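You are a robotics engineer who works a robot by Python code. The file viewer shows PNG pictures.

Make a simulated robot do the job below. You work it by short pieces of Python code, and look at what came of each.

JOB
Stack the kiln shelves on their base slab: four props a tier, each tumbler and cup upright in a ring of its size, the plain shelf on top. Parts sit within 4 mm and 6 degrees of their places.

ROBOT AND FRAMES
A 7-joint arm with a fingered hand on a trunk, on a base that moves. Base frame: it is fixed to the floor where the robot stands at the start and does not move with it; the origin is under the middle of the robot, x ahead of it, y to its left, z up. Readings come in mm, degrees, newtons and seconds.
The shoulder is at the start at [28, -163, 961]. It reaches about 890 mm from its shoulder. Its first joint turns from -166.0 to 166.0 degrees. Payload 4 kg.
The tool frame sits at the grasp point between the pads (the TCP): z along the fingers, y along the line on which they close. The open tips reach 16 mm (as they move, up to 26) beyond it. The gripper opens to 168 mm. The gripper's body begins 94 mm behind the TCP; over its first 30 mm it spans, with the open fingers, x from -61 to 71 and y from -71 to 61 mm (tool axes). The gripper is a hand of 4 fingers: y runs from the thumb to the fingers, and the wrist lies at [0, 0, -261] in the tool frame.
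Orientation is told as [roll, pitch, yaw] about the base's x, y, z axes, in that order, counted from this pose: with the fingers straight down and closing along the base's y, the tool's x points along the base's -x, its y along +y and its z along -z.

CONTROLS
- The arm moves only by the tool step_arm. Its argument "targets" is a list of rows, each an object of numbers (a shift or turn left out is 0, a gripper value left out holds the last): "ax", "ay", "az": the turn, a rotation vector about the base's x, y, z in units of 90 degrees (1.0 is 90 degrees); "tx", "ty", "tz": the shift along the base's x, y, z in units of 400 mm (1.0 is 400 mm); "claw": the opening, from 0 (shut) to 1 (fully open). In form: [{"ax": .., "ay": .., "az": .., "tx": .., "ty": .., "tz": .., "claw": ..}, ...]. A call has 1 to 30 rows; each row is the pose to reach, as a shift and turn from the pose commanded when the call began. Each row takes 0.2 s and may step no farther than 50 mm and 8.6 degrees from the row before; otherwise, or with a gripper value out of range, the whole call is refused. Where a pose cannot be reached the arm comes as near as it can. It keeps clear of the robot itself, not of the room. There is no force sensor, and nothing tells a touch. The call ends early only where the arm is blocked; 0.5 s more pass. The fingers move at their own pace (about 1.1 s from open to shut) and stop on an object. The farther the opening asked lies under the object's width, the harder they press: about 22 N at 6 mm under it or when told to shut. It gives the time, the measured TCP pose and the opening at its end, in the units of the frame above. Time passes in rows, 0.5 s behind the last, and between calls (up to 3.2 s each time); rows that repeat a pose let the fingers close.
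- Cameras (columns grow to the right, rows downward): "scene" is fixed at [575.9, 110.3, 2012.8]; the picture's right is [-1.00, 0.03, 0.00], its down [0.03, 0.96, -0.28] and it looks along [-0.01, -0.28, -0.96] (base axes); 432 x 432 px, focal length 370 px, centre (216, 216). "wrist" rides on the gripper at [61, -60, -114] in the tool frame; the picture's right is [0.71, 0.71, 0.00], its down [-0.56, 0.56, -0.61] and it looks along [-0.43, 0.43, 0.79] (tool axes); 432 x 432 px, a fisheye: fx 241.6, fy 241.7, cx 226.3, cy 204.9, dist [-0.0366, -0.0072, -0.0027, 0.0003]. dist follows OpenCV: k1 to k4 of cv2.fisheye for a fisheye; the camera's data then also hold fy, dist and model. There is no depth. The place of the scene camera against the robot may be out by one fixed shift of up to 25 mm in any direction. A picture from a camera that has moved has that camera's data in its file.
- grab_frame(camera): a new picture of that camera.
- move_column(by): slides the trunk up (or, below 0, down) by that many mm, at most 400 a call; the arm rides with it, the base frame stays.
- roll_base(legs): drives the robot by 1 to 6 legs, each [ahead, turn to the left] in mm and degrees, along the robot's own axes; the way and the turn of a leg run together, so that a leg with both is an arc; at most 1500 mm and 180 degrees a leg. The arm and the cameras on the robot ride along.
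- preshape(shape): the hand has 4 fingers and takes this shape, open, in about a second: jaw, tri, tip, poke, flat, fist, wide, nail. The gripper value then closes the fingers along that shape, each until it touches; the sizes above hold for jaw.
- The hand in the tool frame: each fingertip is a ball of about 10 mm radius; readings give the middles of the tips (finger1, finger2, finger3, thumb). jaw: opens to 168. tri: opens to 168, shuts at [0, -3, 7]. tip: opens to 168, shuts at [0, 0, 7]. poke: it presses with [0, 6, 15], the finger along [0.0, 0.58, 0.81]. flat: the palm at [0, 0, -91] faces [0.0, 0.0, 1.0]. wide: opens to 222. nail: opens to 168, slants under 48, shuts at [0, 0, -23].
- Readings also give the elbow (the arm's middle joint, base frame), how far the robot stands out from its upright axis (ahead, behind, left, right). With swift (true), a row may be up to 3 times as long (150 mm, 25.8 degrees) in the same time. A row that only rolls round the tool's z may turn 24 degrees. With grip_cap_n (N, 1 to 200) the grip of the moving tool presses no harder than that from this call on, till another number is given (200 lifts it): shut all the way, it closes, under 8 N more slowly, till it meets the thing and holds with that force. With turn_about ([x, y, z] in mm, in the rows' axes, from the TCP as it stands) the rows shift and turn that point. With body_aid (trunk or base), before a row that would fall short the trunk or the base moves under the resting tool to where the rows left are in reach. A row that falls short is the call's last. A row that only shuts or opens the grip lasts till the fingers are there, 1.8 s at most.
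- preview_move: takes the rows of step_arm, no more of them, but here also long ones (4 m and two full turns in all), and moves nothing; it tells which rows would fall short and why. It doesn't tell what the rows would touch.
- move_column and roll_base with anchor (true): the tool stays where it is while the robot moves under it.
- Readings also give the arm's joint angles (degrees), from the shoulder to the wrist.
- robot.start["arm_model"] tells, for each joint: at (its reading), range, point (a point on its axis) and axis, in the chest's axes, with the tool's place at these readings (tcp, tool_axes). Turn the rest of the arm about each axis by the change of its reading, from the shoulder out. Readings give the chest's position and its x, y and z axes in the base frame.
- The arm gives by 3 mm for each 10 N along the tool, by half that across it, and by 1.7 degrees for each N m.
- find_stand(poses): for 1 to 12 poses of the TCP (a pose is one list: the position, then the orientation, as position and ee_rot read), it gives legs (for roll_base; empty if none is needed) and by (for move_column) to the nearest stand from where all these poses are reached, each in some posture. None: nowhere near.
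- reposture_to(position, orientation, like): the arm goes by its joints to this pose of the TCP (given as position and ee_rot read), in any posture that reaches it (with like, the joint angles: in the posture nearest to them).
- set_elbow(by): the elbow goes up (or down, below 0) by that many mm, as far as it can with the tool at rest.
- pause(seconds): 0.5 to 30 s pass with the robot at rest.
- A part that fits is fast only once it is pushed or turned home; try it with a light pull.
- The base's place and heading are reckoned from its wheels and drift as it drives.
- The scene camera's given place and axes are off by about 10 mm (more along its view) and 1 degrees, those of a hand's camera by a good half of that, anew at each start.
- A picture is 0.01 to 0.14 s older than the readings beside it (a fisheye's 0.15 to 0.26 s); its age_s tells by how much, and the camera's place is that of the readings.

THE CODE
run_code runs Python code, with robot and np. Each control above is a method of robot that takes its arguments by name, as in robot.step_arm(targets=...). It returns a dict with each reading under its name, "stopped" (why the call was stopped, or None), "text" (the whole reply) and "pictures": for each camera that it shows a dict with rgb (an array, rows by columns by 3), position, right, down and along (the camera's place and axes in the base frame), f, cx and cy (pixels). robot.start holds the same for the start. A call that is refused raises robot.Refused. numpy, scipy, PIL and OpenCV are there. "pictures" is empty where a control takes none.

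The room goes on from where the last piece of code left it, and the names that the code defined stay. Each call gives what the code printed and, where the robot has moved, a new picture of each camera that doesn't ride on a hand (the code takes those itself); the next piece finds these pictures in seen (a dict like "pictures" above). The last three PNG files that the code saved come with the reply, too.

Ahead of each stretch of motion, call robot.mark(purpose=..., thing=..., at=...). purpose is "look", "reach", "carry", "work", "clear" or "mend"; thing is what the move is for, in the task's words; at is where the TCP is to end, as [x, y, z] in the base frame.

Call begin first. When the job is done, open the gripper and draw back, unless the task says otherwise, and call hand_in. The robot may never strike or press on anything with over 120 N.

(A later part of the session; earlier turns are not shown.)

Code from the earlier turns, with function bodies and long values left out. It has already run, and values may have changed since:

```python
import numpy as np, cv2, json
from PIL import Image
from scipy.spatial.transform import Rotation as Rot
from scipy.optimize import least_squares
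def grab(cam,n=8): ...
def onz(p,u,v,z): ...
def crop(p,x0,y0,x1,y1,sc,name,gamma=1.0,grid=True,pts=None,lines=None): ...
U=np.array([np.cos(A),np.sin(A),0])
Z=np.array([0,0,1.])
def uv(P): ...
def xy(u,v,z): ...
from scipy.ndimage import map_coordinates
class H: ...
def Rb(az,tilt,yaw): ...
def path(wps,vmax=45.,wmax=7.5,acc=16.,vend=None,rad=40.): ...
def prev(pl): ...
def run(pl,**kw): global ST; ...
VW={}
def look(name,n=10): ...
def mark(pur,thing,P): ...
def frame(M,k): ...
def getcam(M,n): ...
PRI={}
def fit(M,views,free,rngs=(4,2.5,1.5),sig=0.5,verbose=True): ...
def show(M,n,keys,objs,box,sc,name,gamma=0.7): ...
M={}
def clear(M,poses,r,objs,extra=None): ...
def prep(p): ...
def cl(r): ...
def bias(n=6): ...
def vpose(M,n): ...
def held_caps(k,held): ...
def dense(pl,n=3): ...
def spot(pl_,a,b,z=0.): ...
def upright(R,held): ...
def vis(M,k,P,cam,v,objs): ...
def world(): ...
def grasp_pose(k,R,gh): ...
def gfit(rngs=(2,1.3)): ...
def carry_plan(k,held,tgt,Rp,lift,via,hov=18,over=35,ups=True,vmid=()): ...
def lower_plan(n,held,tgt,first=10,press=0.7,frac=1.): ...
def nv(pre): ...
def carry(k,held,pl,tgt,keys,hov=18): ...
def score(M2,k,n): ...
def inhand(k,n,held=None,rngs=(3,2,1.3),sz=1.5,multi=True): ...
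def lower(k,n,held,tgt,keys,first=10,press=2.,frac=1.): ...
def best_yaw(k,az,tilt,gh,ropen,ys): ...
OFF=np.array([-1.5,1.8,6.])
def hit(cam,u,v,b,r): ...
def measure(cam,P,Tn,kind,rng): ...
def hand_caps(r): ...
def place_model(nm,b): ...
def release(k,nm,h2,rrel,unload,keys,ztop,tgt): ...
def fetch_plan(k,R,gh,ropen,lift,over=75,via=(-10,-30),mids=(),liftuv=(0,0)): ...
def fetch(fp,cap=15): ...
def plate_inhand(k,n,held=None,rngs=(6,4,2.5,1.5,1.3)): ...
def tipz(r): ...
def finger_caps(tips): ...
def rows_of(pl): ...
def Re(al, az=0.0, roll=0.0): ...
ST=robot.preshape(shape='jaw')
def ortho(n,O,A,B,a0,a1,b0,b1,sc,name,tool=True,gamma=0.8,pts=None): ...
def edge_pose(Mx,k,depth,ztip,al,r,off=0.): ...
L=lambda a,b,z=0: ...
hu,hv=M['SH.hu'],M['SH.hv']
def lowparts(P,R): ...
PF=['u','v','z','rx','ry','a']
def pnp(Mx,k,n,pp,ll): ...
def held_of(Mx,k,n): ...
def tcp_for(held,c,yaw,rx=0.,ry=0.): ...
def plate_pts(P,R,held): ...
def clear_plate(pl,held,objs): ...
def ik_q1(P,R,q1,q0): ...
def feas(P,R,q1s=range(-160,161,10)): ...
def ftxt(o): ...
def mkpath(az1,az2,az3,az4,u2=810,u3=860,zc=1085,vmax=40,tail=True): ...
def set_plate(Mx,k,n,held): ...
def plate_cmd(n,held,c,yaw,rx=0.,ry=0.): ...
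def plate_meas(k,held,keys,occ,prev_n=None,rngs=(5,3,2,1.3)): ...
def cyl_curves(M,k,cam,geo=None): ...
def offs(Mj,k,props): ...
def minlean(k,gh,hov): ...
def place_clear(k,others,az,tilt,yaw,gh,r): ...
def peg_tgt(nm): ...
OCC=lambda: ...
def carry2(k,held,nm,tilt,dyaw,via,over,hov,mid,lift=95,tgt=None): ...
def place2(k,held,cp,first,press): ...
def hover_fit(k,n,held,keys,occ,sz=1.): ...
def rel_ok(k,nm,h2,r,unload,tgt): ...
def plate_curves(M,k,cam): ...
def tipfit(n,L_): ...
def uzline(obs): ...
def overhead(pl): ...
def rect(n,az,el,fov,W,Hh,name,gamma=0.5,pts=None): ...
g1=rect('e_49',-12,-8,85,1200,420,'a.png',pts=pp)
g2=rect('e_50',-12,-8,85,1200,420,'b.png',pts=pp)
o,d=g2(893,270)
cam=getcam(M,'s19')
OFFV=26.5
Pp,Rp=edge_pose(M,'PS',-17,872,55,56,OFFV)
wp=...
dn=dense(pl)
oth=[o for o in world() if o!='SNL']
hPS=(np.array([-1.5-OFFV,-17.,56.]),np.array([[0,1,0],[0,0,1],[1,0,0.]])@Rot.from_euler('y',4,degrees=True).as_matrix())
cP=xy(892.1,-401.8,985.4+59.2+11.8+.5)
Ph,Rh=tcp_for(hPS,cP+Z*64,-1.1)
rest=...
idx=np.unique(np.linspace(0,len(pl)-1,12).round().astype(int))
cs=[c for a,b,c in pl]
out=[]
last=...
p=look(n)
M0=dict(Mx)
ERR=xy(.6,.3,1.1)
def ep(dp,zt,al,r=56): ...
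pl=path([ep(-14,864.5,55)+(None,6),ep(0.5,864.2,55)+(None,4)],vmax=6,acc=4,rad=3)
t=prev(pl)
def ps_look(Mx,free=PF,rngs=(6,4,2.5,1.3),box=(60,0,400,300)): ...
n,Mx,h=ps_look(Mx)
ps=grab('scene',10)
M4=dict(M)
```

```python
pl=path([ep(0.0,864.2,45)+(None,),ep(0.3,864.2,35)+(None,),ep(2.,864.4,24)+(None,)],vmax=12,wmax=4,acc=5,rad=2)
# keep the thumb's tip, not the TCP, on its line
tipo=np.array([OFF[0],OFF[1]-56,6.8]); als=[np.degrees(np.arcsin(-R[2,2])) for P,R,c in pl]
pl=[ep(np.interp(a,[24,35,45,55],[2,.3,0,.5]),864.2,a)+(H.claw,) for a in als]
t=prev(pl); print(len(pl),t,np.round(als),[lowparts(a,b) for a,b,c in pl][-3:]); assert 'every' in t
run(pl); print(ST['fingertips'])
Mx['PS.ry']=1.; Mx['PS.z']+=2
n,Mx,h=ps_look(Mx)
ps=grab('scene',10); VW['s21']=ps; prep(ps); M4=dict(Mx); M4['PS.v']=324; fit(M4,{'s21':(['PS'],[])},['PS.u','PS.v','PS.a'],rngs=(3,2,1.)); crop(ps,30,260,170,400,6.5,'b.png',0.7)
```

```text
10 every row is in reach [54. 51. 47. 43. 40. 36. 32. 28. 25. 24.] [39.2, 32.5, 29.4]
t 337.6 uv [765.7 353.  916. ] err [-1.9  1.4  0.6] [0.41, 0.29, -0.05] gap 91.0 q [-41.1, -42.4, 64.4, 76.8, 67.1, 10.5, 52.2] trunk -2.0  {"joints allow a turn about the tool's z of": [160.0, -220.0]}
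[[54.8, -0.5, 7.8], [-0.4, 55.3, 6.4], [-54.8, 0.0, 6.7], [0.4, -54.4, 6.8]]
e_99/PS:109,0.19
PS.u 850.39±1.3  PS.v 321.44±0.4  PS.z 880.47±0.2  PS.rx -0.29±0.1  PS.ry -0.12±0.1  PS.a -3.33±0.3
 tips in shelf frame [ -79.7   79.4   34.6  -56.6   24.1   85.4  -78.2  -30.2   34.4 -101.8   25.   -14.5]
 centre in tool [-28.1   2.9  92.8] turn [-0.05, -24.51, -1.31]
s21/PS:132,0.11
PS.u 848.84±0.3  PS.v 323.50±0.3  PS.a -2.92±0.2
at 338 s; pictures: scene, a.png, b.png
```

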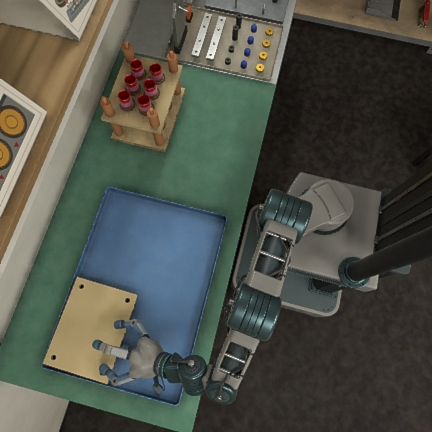

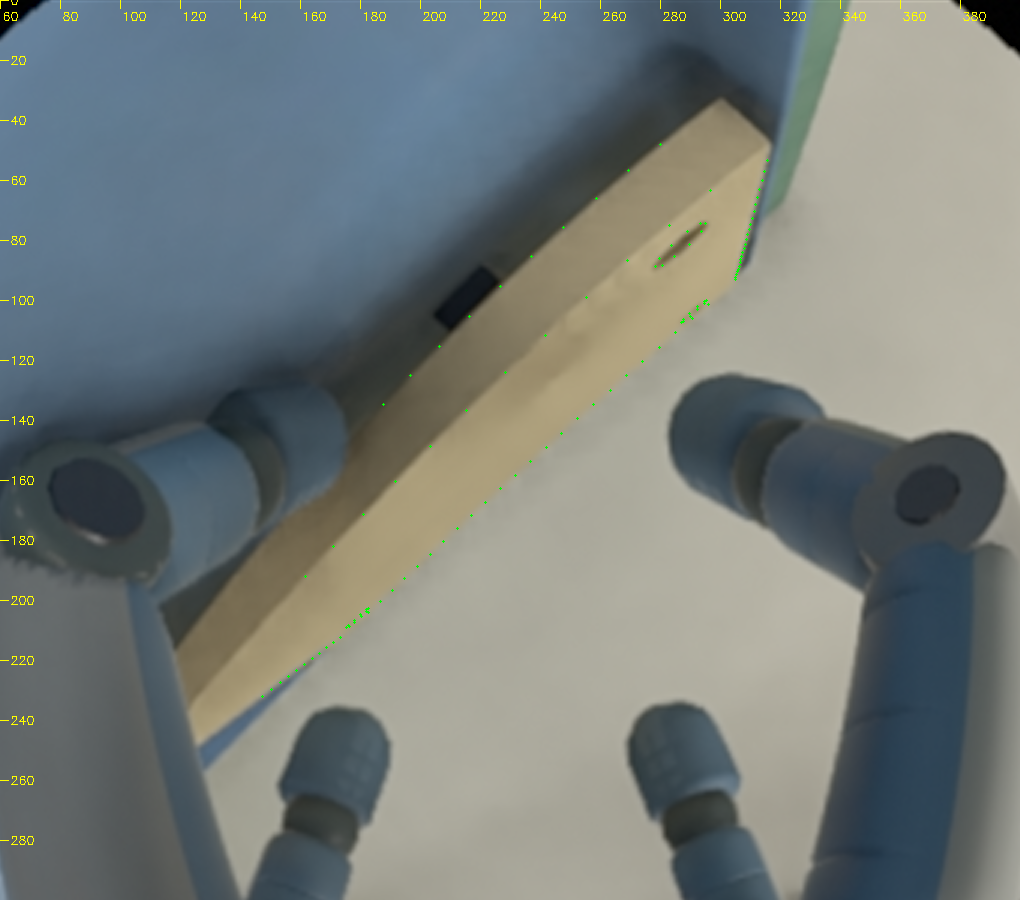

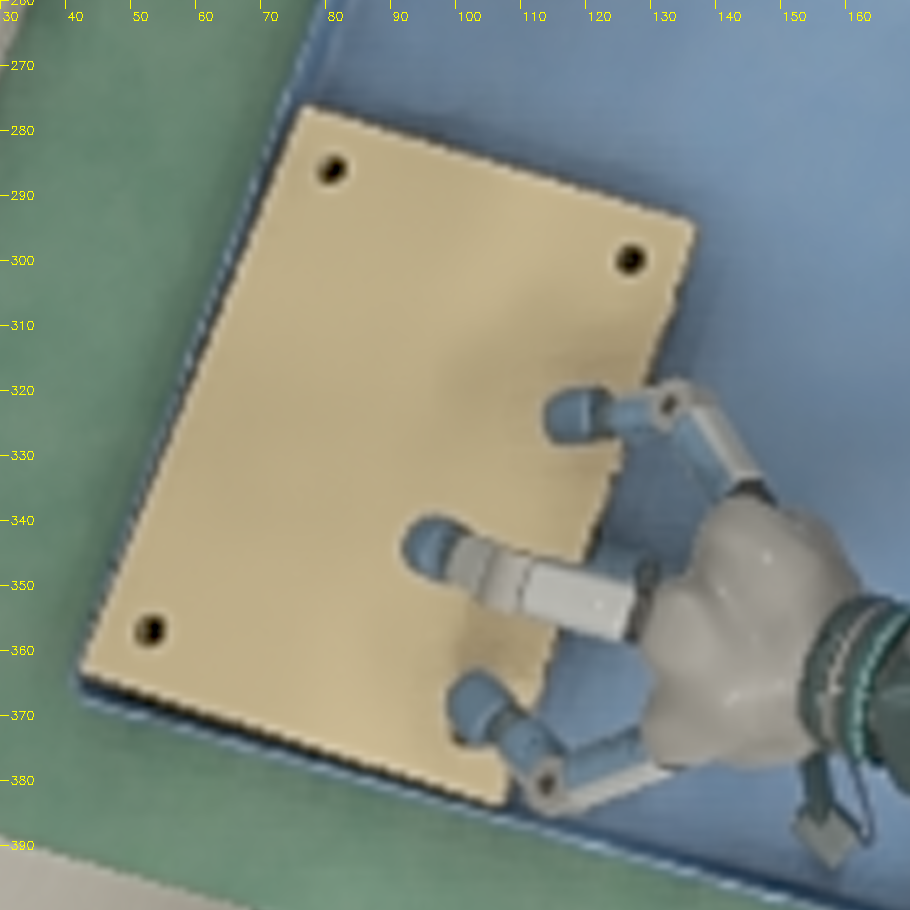

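```python
def rows_ep(L): return [ep(dp,z,al,r)+(cl(r),) for dp,z,al,r in L]
L=[(-3,865.5,25,56),(-7,867.5,28,56),(-8,868,34,58),(-8,868,41,61),(-8,868,48,64),(-8,867.5,54,67),(-7,866,58,70),(-4.5,864.6,60,70),(-1,864.2,60,70),(2.5,864.2,60,70),(6,864.2,60,70),(8.5,864.6,60,70),(9.5,867,60,70),(10,870,60,70)]
pl=rows_ep(L); t=prev(pl); print(len(pl),t,[round(float(np.linalg.norm(b[0]-a[0]))) for a,b in zip([(H.P,)]+pl,pl)]); assert 'every' in t
mark('mend','plain shelf: get the thumb under its edge',pl[-1][0]); run(pl); print(ST['fingertips'])
Mx.update({'PS.u':854.,'PS.a':-2.,'PS.ry':.5,'PS.z':880.,'PS.rx':0.})
n,Mx,h=ps_look(Mx)
ps=grab('scene',10); VW['s22']=ps; prep(ps); M4=dict(Mx); M4['PS.v']=324; fit(M4,{'s22':(['PS'],[])},['PS.u','PS.v','PS.a'],rngs=(3,2,1.)); crop(ps,30,260,170,400,6.5,'b.png',0.7)
```

```text
14 every row is in reach [4, 2, 5, 8, 8, 8, 7, 5, 4, 4, 4, 3, 3, 3]
t 340.8 uv [812.4 351.  908.8] err [-2.9  1.2 -0.1] [0.09, 0.6, 0.05] gap 121.0 q [-38.4, -24.6, 57.8, 57.2, 37.8, 44.2, 31.5] trunk -2.0  {"joints allow a turn about the tool's z of": [170.0, -200.0]}
[[68.6, 0.2, 6.8], [0.2, 70.1, 5.5], [-68.7, -0.4, 6.3], [-0.6, -71.1, 7.5]]
e_100/PS:75,0.20
PS.u 854.76±0.4  PS.v 321.50±0.2  PS.z 880.93±0.5  PS.rx 0.15±0.2  PS.ry -0.03±0.2  PS.a -3.38±0.2
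 tips in shelf frame [-39.5  94.2  22.7  22.3  27.4  58.5 -37.1 -43.   23.4 -99.6  23.5 -12.7]
 centre in tool [-27.9  23.1  45.3] turn [2.6, -60.52, -2.73]
s22/PS:133,0.13
PS.u 855.47±0.3  PS.v 323.17±0.3  PS.a -3.19±0.2
at 341 s; pictures: scene, a.png, b.png
```

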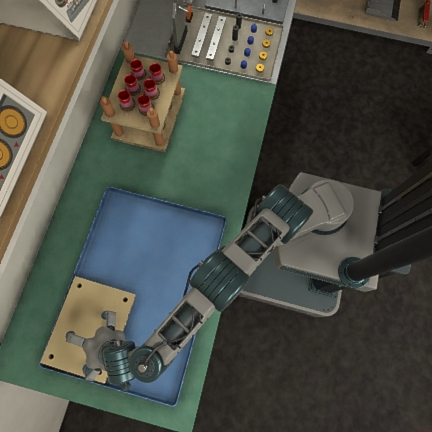

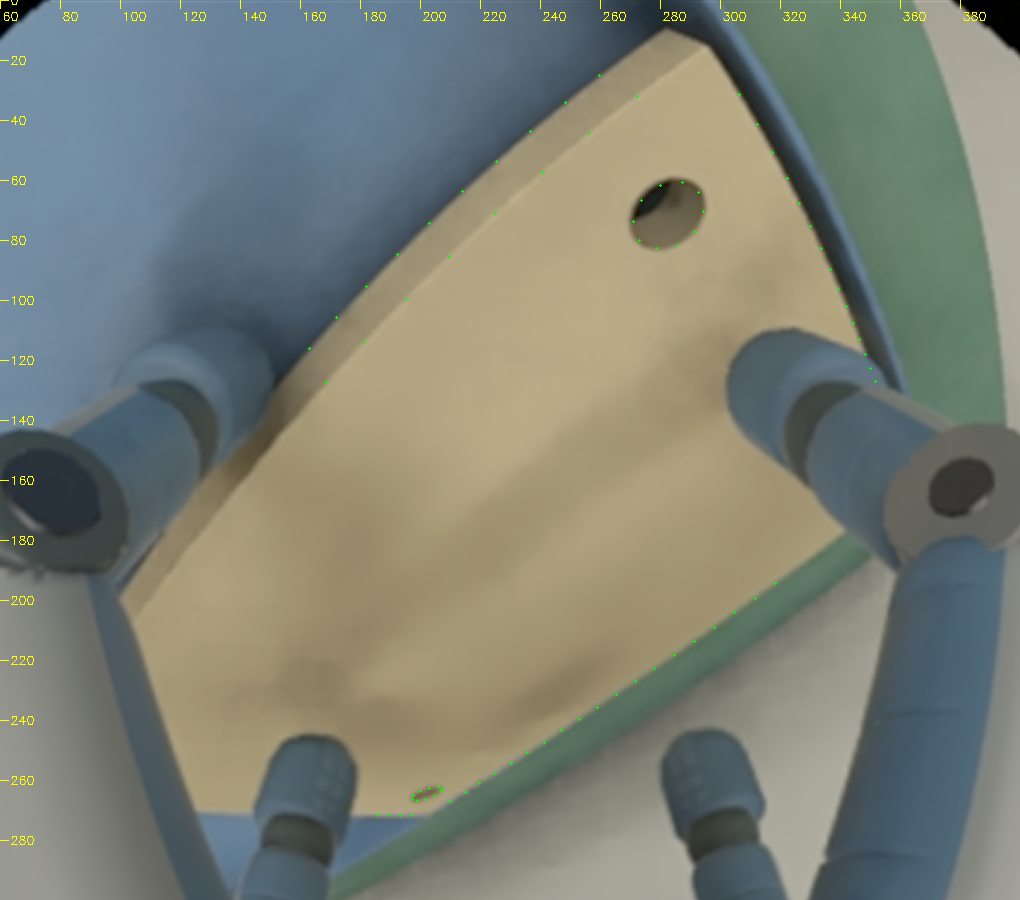

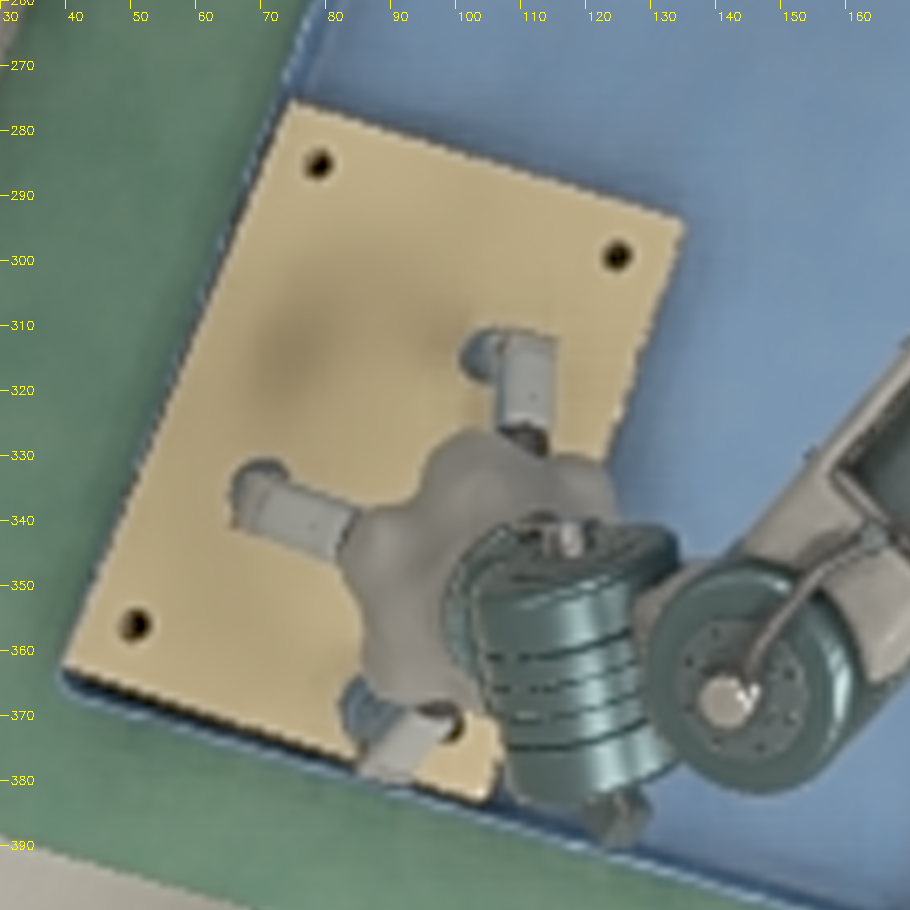

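```python
def shift(a,b,x,y,h=9):
    A=VW[a]['rgb'].mean(2).astype(np.float32); B=VW[b]['rgb'].mean(2).astype(np.float32)
    def f(d): 
        g=np.mgrid[y-h:y+h+1,x-h:x+h+1].astype(float); u_=map_coordinates(B,[g[0]+d[1],g[1]+d[0]],order=3); v_=A[y-h:y+h+1,x-h:x+h+1]; return ((u_-u_.mean())/u_.std()-(v_-v_.mean())/v_.std()).ravel()
    best=min((least_squares(f,[dx,dy]) for dx in(-2,0) for dy in (-1,1)),key=lambda r:r.cost); cam=getcam(M,a)
    return np.round(uv(onz(cam,x+best.x[0],y+best.x[1],873))-uv(onz(cam,x,y,873)),1)[:2].tolist()
for b_ in ['s20','s21','s22']: print(b_,'far right',shift('s19',b_,109,190),'near left',shift('s19',b_,177,402),'far rim',shift('s19',b_,90,243))
print(shift('s6','s19',109,190),shift('s6','s19',177,402))
a=crop(VW['s19'],30,330,110,400,7,None,0.7); b_=crop(VW['s22'],30,330,110,400,7,None,0.7); Image.fromarray(np.hstack([a,b_])).save('a.png')
Mx2=dict(Mx); fit(Mx2,{n:(['PS'],[])},['PS.'+a for a in PF],rngs=(2.5,1.3)); held_of(Mx2,'PS',n)
ortho(n,[-1.5,0,0],[0,0,1],[0,1,0],-90,70,-120,-20,6.5,'b.png',pts=[(t[2],t[1]+1.8) for t in VW[n]['st']['fingertips'][3:]])
```

```text
s20 far right [-0.1, 0.2] near left [0.1, 0.0] far rim [-0.0, -0.4]
s21 far right [0.7, 0.4] near left [1.2, 0.3] far rim [0.9, -3.8]
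s22 far right [2.3, -0.4] near left [7.8, 3.1] far rim [3.8, -1.5]
[-0.4, -0.2] [0.1, -0.1]
e_100/PS:75,0.18
PS.u 854.89±0.5  PS.v 321.56±0.2  PS.z 880.69±0.5  PS.rx 0.10±0.2  PS.ry -0.14±0.3  PS.a -3.53±0.2
 tips in shelf frame [-39.9  94.   23.1  22.2  27.3  58.7 -37.1 -43.2  23.7 -99.8  23.2 -12.2]
 centre in tool [-27.9  23.1  45.5] turn [2.81, -60.63, -3.03]
at 341 s; pictures: a.png, b.png
```

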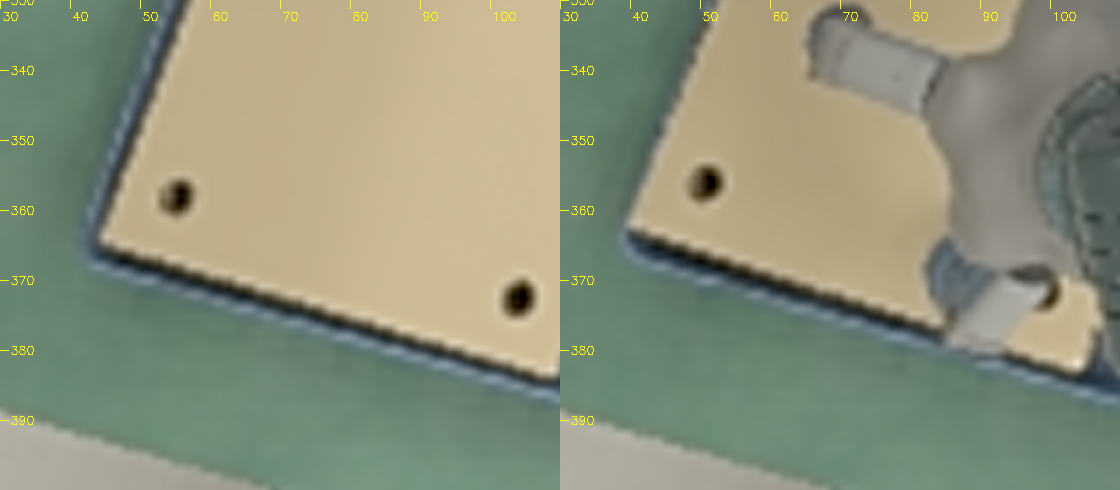

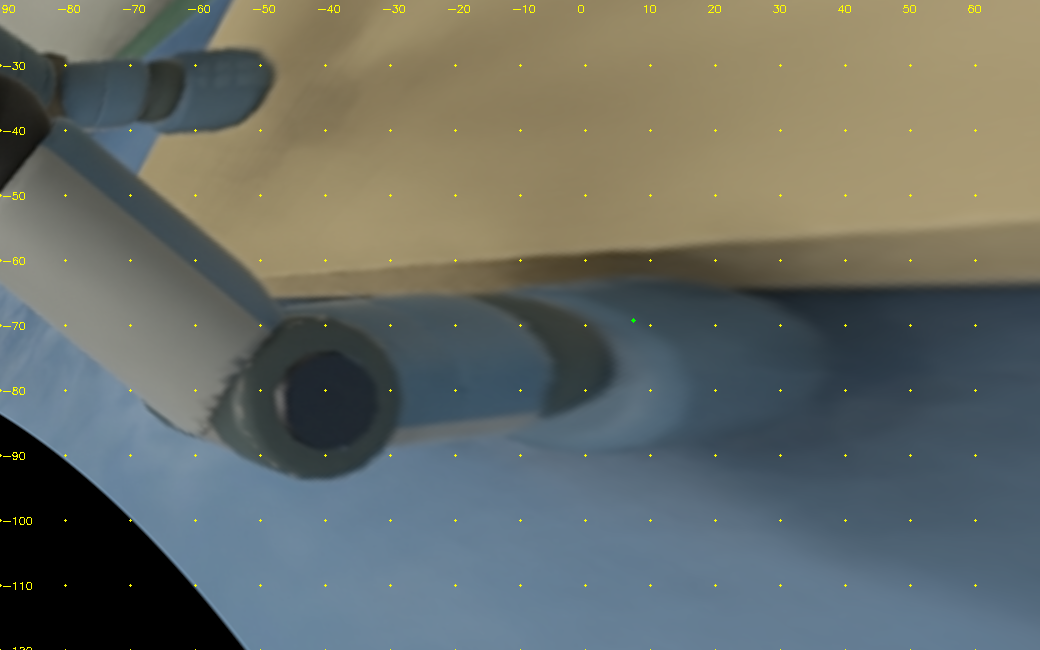

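```python
L=[(10,872,59,70)]+[(10+4*t,873.,59-35*t,70-24*t) for t in np.arange(1,13)/12]
pl=rows_ep(L); t=prev(pl); print(len(pl),t,lowparts(*pl[-1][:2])); assert 'every' in t
run(pl); print(ST['fingertips'])
n=nv('e'); p=look(n); prep(p); crop(p,60,0,400,300,3,'a.png',0.6)
ps=grab('scene',10); VW['s23']=ps; prep(ps); print('tray',shift('s22','s23',109,190),shift('s22','s23',175,402)); crop(ps,30,260,170,400,6.5,'b.png',0.7)
```

```text
13 every row is in reach 29.1
t 343.9 uv [774.5 352.4 914.7] err [-1.   1.  -0.3] [0.5, 0.58, 0.15] gap 78.2 q [-41.4, -40.9, 64.0, 76.9, 65.9, 9.8, 51.8] trunk -2.0  {"joints allow a turn about the tool's z of": [160.0, -220.0]}
[[42.7, -0.5, 6.2], [-0.2, 41.9, 5.6], [-42.2, -0.6, 6.1], [0.1, -52.7, 6.0]]
tray [-0.1, 0.3] [1.5, 0.9]
at 344 s; pictures: scene, a.png, b.png
```

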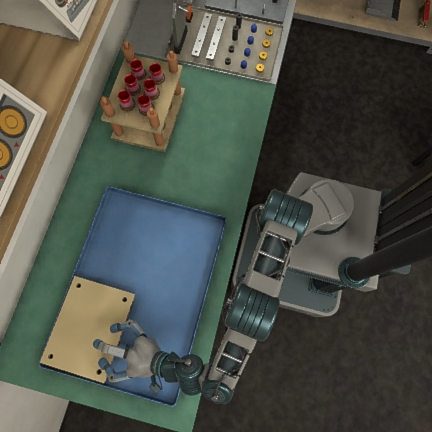

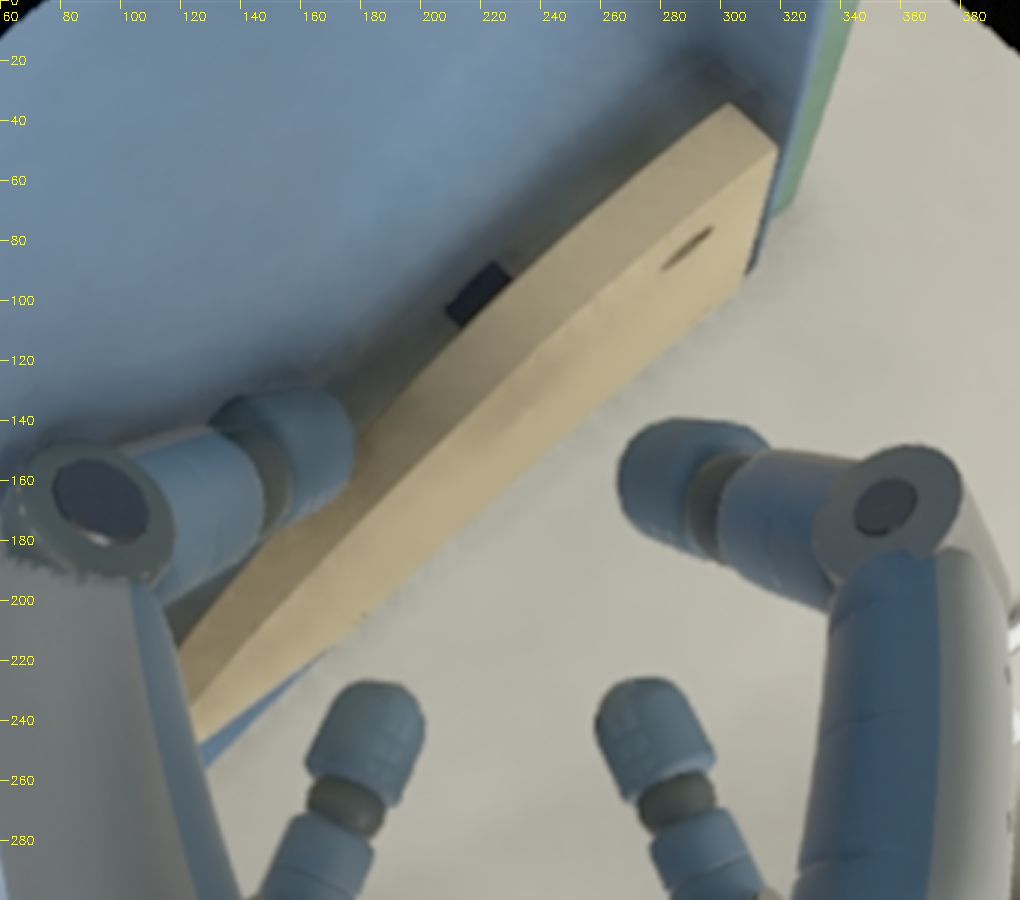

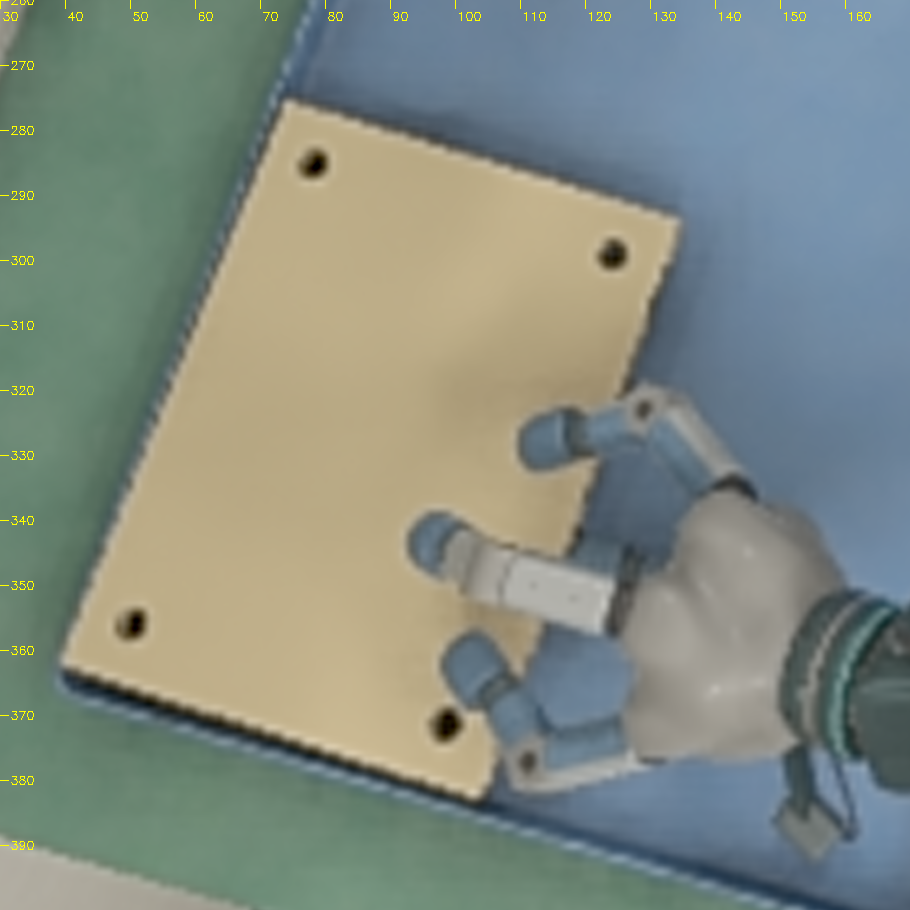

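```python
Mx.update({'PS.u':857.,'PS.v':321.5,'PS.a':-3.3,'PS.ry':0.,'PS.rx':0.,'PS.z':880.7})
for a,s_ in zip(PF,(2,2,2,.3,.5,.4)): PRI['PS.'+a]=(Mx['PS.'+a],s_)
fit(Mx,{n:(['PS'],[])},['PS.'+a for a in PF],rngs=(4,2.5,1.3)); h=held_of(Mx,'PS',n)
for a in PF: PRI.pop('PS.'+a)
g1=rect('e_49',8,-13,14,700,300,'a.png',0.45); g2=rect('e_99',-13,-15,17,700,300,'b.png',0.45); g3=rect(n,-31,-15,40,1100,560,'c.png',0.55)
print(n,uv(getcam(M,n)['position']),uv(getcam(M,'e_99')['position']))
```

```text
e_101/PS:107,0.19
PS.u 859.21±1.1  PS.v 321.63±0.3  PS.z 880.35±0.2  PS.rx 0.16±0.1  PS.ry -0.31±0.1  PS.a -3.31±0.2
 tips in shelf frame [ -81.3   66.9   34.2  -62.9   24.3   72.8  -79.5  -18.    33.9 -102.6   23.9  -13.1]
 centre in tool [-27.6   4.3  92.9] turn [0.43, -25.05, -1.43]
e_101 [647.5 420.1 902.9] [639.4 420.8 902.9]
at 344 s; pictures: a.png, b.png, c.png
```

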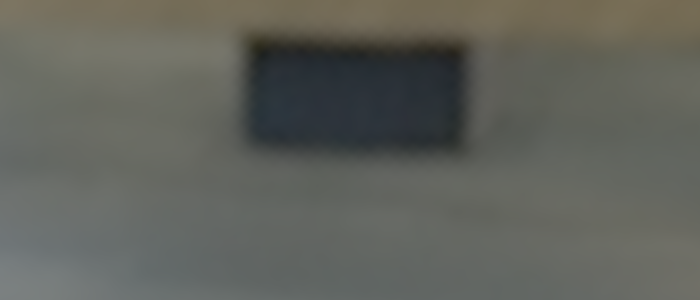

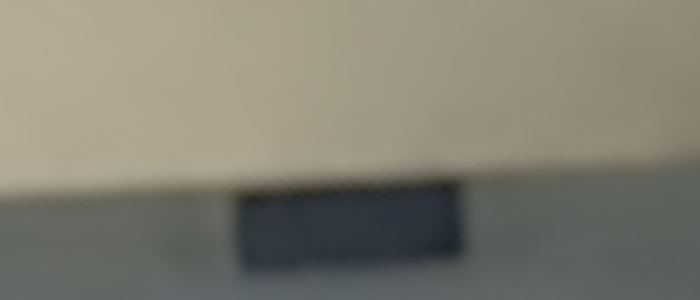

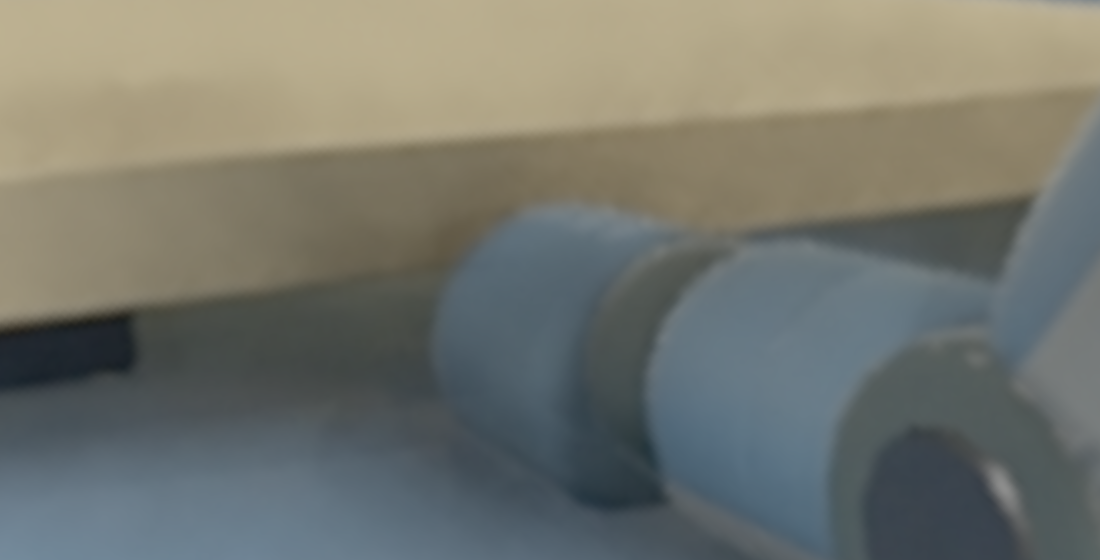

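```python
def meet2d(r1,r2):
    (o1,d1),(o2,d2)=r1,r2; t=np.linalg.solve(np.c_[d1[:2],-d2[:2]],(o2-o1)[:2]); return uv(o1+t[0]*d1).round(1),uv(o2+t[1]*d2).round(1)
print(meet2d(g1(247,150),g2(240,270)),meet2d(g1(465,152),g2(462,260)))
def at_u(r,u): o,d=r; return uv(o+d*(u-o@U)/(d@U)).round(1)
print('plate bottom edge: e_49',at_u(g1(356,40),751.8),'e_99',at_u(g2(350,180),757.))
# thumb cap outline in the thumb's plane, world axes
P,R=vpose(M,n); tp=P+R@(np.array(VW[n]['st']['fingertips'][3])+[-1.5,1.8,0]); print('thumb middle',uv(tp)); cm=getcam(M,n)
c2,R2=frame(Mx,'PS')
for px in [(435,345),(470,255),(520,215),(570,204),(630,212),(450,392),(520,455),(585,503),(630,508)]:
    o,d=g3(*px); d=d/np.linalg.norm(d); w=tp-o; off=d*(w@d)-w; print(px,'ray passes the middle at',np.linalg.norm(off).round(1),uv(off).round(1))
```

```text
(array([785.5, 394.6, 855.5]), array([785.5, 394.6, 854.9])) (array([784.8, 379.5, 856. ]), array([784.8, 379.5, 854.7]))
plate bottom edge: e_49 [751.8 382.4 869.9] e_99 [757.  393.7 868.9]
thumb middle [758.2 351.5 866.7]
(435, 345) ray passes the middle at 12.9 [ 4.2 11.4 -4.1]
(470, 255) ray passes the middle at 9.5 [4.9 7.4 3.4]
(520, 215) ray passes the middle at 8.3 [3.5 3.1 6.8]
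(570, 204) ray passes the middle at 8.0 [ 1.4 -0.9  7.8]
(630, 212) ray passes the middle at 9.0 [-1.7 -5.3  7.1]
(450, 392) ray passes the middle at 13.8 [ 2.4 10.9 -8.1]
(520, 455) ray passes the middle at 15.0 [ -2.3   6.5 -13.3]
(585, 503) ray passes the middle at 18.6 [ -7.    2.7 -17. ]
(630, 508) ray passes the middle at 19.7 [ -9.4  -0.4 -17.3]
at 344 s; pictures: none, as the robot has not moved
```

```python
M0=dict(M); M0.update({'PS.u':857.3,'PS.v':321.6,'PS.z':880.4,'PS.a':-3.3,'PS.rx':0.,'PS.ry':0.})
def ep2(dp,zt,al,r,az=None):
    R=Re(al,M0['PS.a'] if az is None else az); c,Rm=frame(M0,'PS'); T=c+Rm@[-hu+dp,OFFV,0]; T[2]=zt
    return T-R@np.array([OFF[0],OFF[1]-r-3.4,7.5])-ERR,R,cl(r)
c0,Rm0=frame(M0,'PS'); print('now',(H.P+ERR+H.R@np.array([OFF[0],OFF[1]-52.7-3.4,7.5])-c0)@Rm0+[hu,0,880.4])
L=[(-11,864.5,25,53),(-15,866.5,28,53),(-16,868,34,56),(-16,868,41,59),(-16,868,48,62),(-16,868,55,66),(-15,866.5,61,66),(-13,864.8,64,66),(-10,864.3,64,66),(-7,864.3,64,66),(-4,864.3,64,66),(-2.5,865.5,64,66),(-2,868.5,64,66),(-1.5,871.5,64,66),(-1,874.3,64,66)]
pl=[ep2(*a) for a in L]; t=prev(pl+[ep2(1,874,40,66),ep2(3,874,14,66),ep2(45,870,14,66)]); print(len(pl),t); assert 'every' in t
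run(pl); print(ST['fingertips'])
Mx=dict(M0); Mx.update({'PS.u':858.5,'PS.ry':1.,'PS.z':882.})
n,Mx,h=ps_look(Mx,box=(40,0,400,300))
ps=grab('scene',10); VW['s24']=ps; prep(ps); print('tray',shift('s23','s24',109,190),shift('s23','s24',175,402)); crop(ps,30,260,170,400,6.5,'b.png',0.7)
```

```text
now [ -2.5  23.5 863.5]
15 every row is in reach
t 347.4 uv [817.3 352.5 910. ] err [-2.   1.   0.4] [0.16, 0.16, -0.1] gap 111.7 q [-41.0, -19.3, 60.3, 50.4, 36.7, 50.3, 29.5] trunk -2.0  {"joints allow a turn about the tool's z of": [170.0, -200.0]}
[[64.9, 0.5, 7.8], [-0.7, 65.1, 6.6], [-64.9, -1.1, 6.8], [0.1, -66.6, 5.9]]
e_102/PS:77,0.15
PS.u 861.71±0.4  PS.v 319.98±0.2  PS.z 880.07±0.5  PS.rx -0.05±0.2  PS.ry 0.13±0.3  PS.a -3.00±0.2
 tips in shelf frame [ -39.3   92.7   23.8   17.8   26.7   53.   -42.   -37.    23.6 -100.9   28.4   -4. ]
 centre in tool [-29.1  27.8  46.5] turn [-0.94, -64.02, 0.86]
tray [0.8, -0.3] [2.3, 0.5]
at 347 s; pictures: scene, a.png, b.png
```

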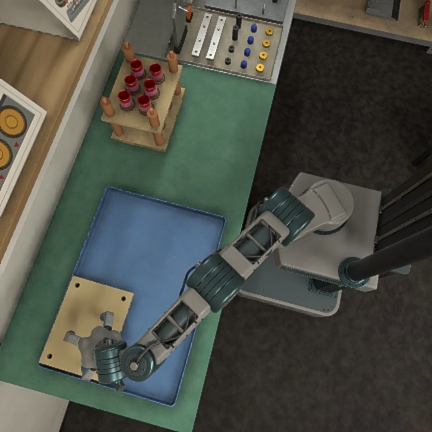

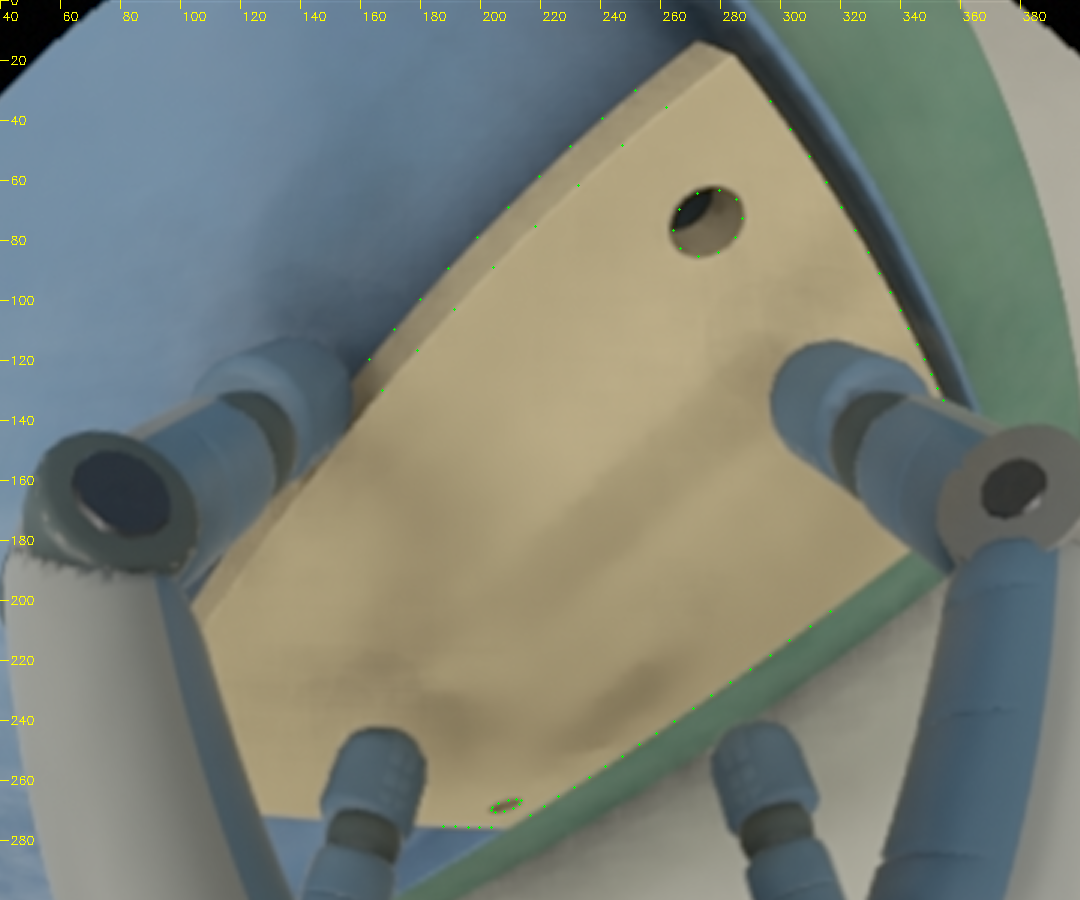

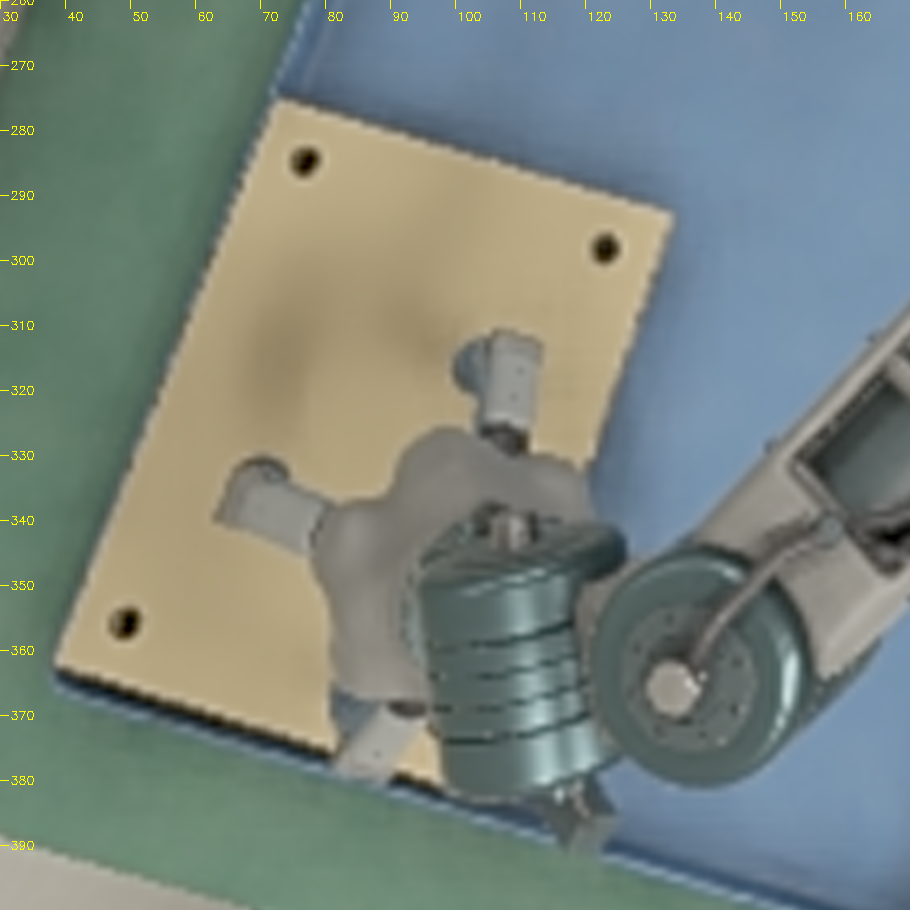

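```python
L=[(-1,870.5,64,66),(-.5,866.5,64,66),(1,863,63.5,66),(2.4,860,62.5,66),(2.8,858.6,60,66)]+[(2.8+4.2*t,858.6,60-44*t,66) for t in np.arange(1,12)/11]
pl=[ep2(*a) for a in L]; t=prev(pl); print(len(pl),t,lowparts(*pl[-1][:2])); assert 'every' in t
run(pl); print(ST['fingertips'])
n=nv('e'); p=look(n); prep(p); crop(p,60,0,400,300,3,'a.png',0.6); g3=rect(n,-25,-14,55,1100,500,'c.png',0.55)
ps=grab('scene',10); VW['s25']=ps; prep(ps); print('tray',shift('s24','s25',109,190),shift('s24','s25',174,402))
```

```text
16 every row is in reach 16.9
t 351.1 uv [779.  355.1 927. ] err [-2.4  1.4  2.5] [0.54, 0.66, 0.2] gap 110.9 q [-45.6, -36.9, 70.1, 71.8, 73.0, 5.6, 52.1] trunk -2.0  {"joints allow a turn about the tool's z of": [150.0, -220.0]}
[[64.9, 0.5, 7.8], [-0.7, 65.1, 6.6], [-64.9, -1.1, 6.8], [0.1, -64.1, 6.5]]
tray [0.5, -0.3] [3.2, 1.4]
at 351 s; pictures: scene, a.png, c.png
```

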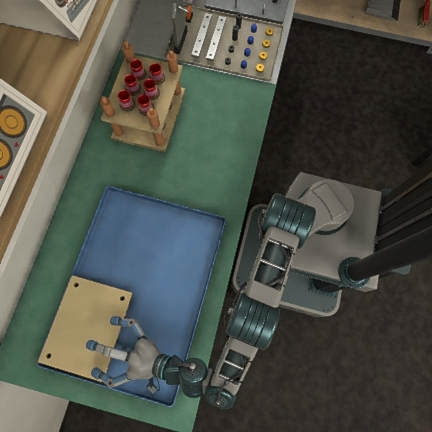

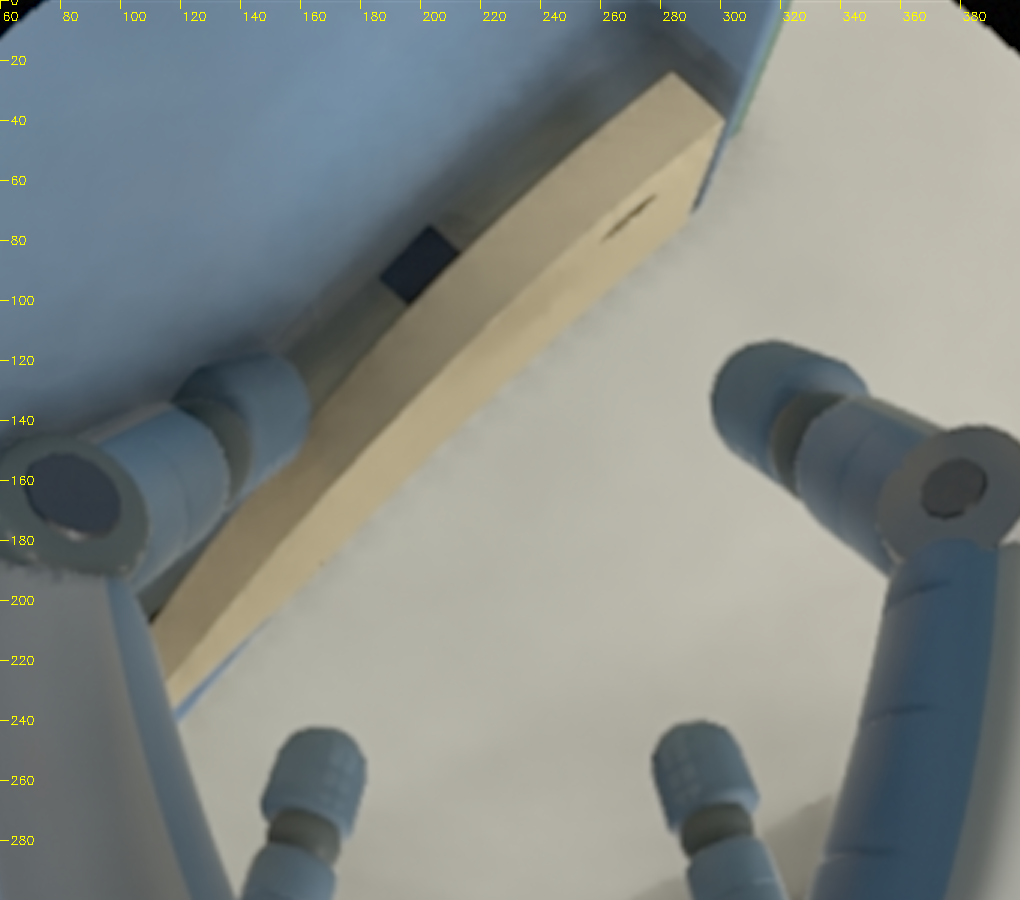

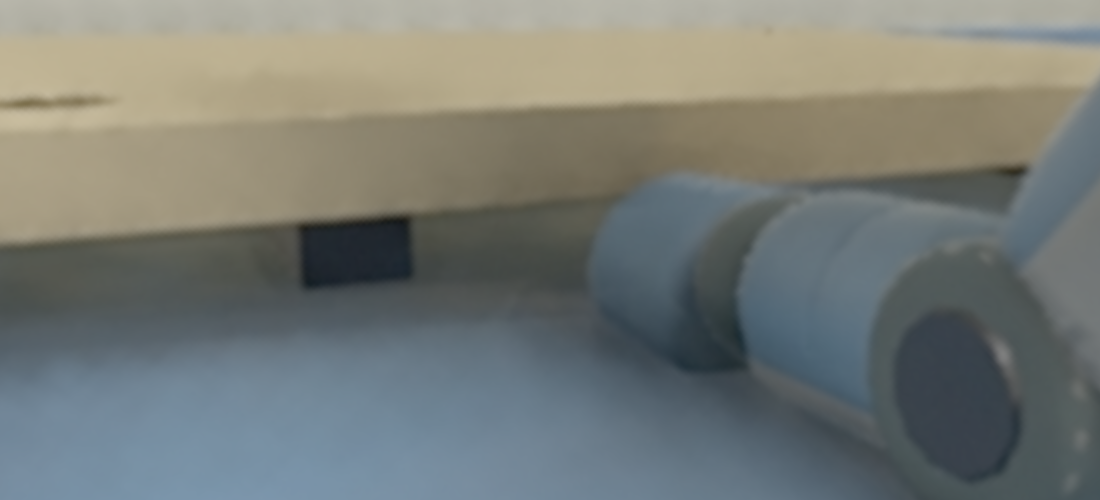

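```python
import inspect
print({k:v for k,v in ST.items() if k not in('pictures','text')})
n=nv('e'); p=look(n); print(n)
crop(p,0,0,432,432,2,'w.png',0.7)
VW['s26']=grab('scene',10); crop(VW['s26'],0,0,432,432,2,'s.png',0.8)
crop(VW['s26'],70,170,230,330,6,'s2.png',0.8)
```

```text
{'stopped': None, 't': 351.1, 'position': [845.8, 132.5, 927.0], 'ee_rot': [73.2, 0.3, -108.7], 'finger_gap': 110.9, 'shape': 'jaw', 'fingertips': [[64.9, 0.5, 7.8], [-0.7, 65.1, 6.6], [-64.9, -1.1, 6.8], [0.1, -64.1, 6.5]], 'joint angles': [-45.6, -36.9, 70.1, 71.8, 73.0, 5.6, 52.1], 'elbow': [471.4, 84.4, 1162.7], "joints allow a turn about the tool's z of": [150.0, -220.0], 'trunk travel left (down, up)': [-592.0, -2.0], 'robot x, y, heading': [158.5, -211.5, -17.2], 'stands out': [591.0, 258.0, 626.0, 267.0], 'chest position': [160.0, -209.6, 1107.1], 'chest axes': [[0.9547, -0.2977, 0.0005], [0.2977, 0.9547, 0.0002], [-0.0005, -0.0001, 1.0]]}
e_104
at 351 s; pictures: w.png, s.png, s2.png
```

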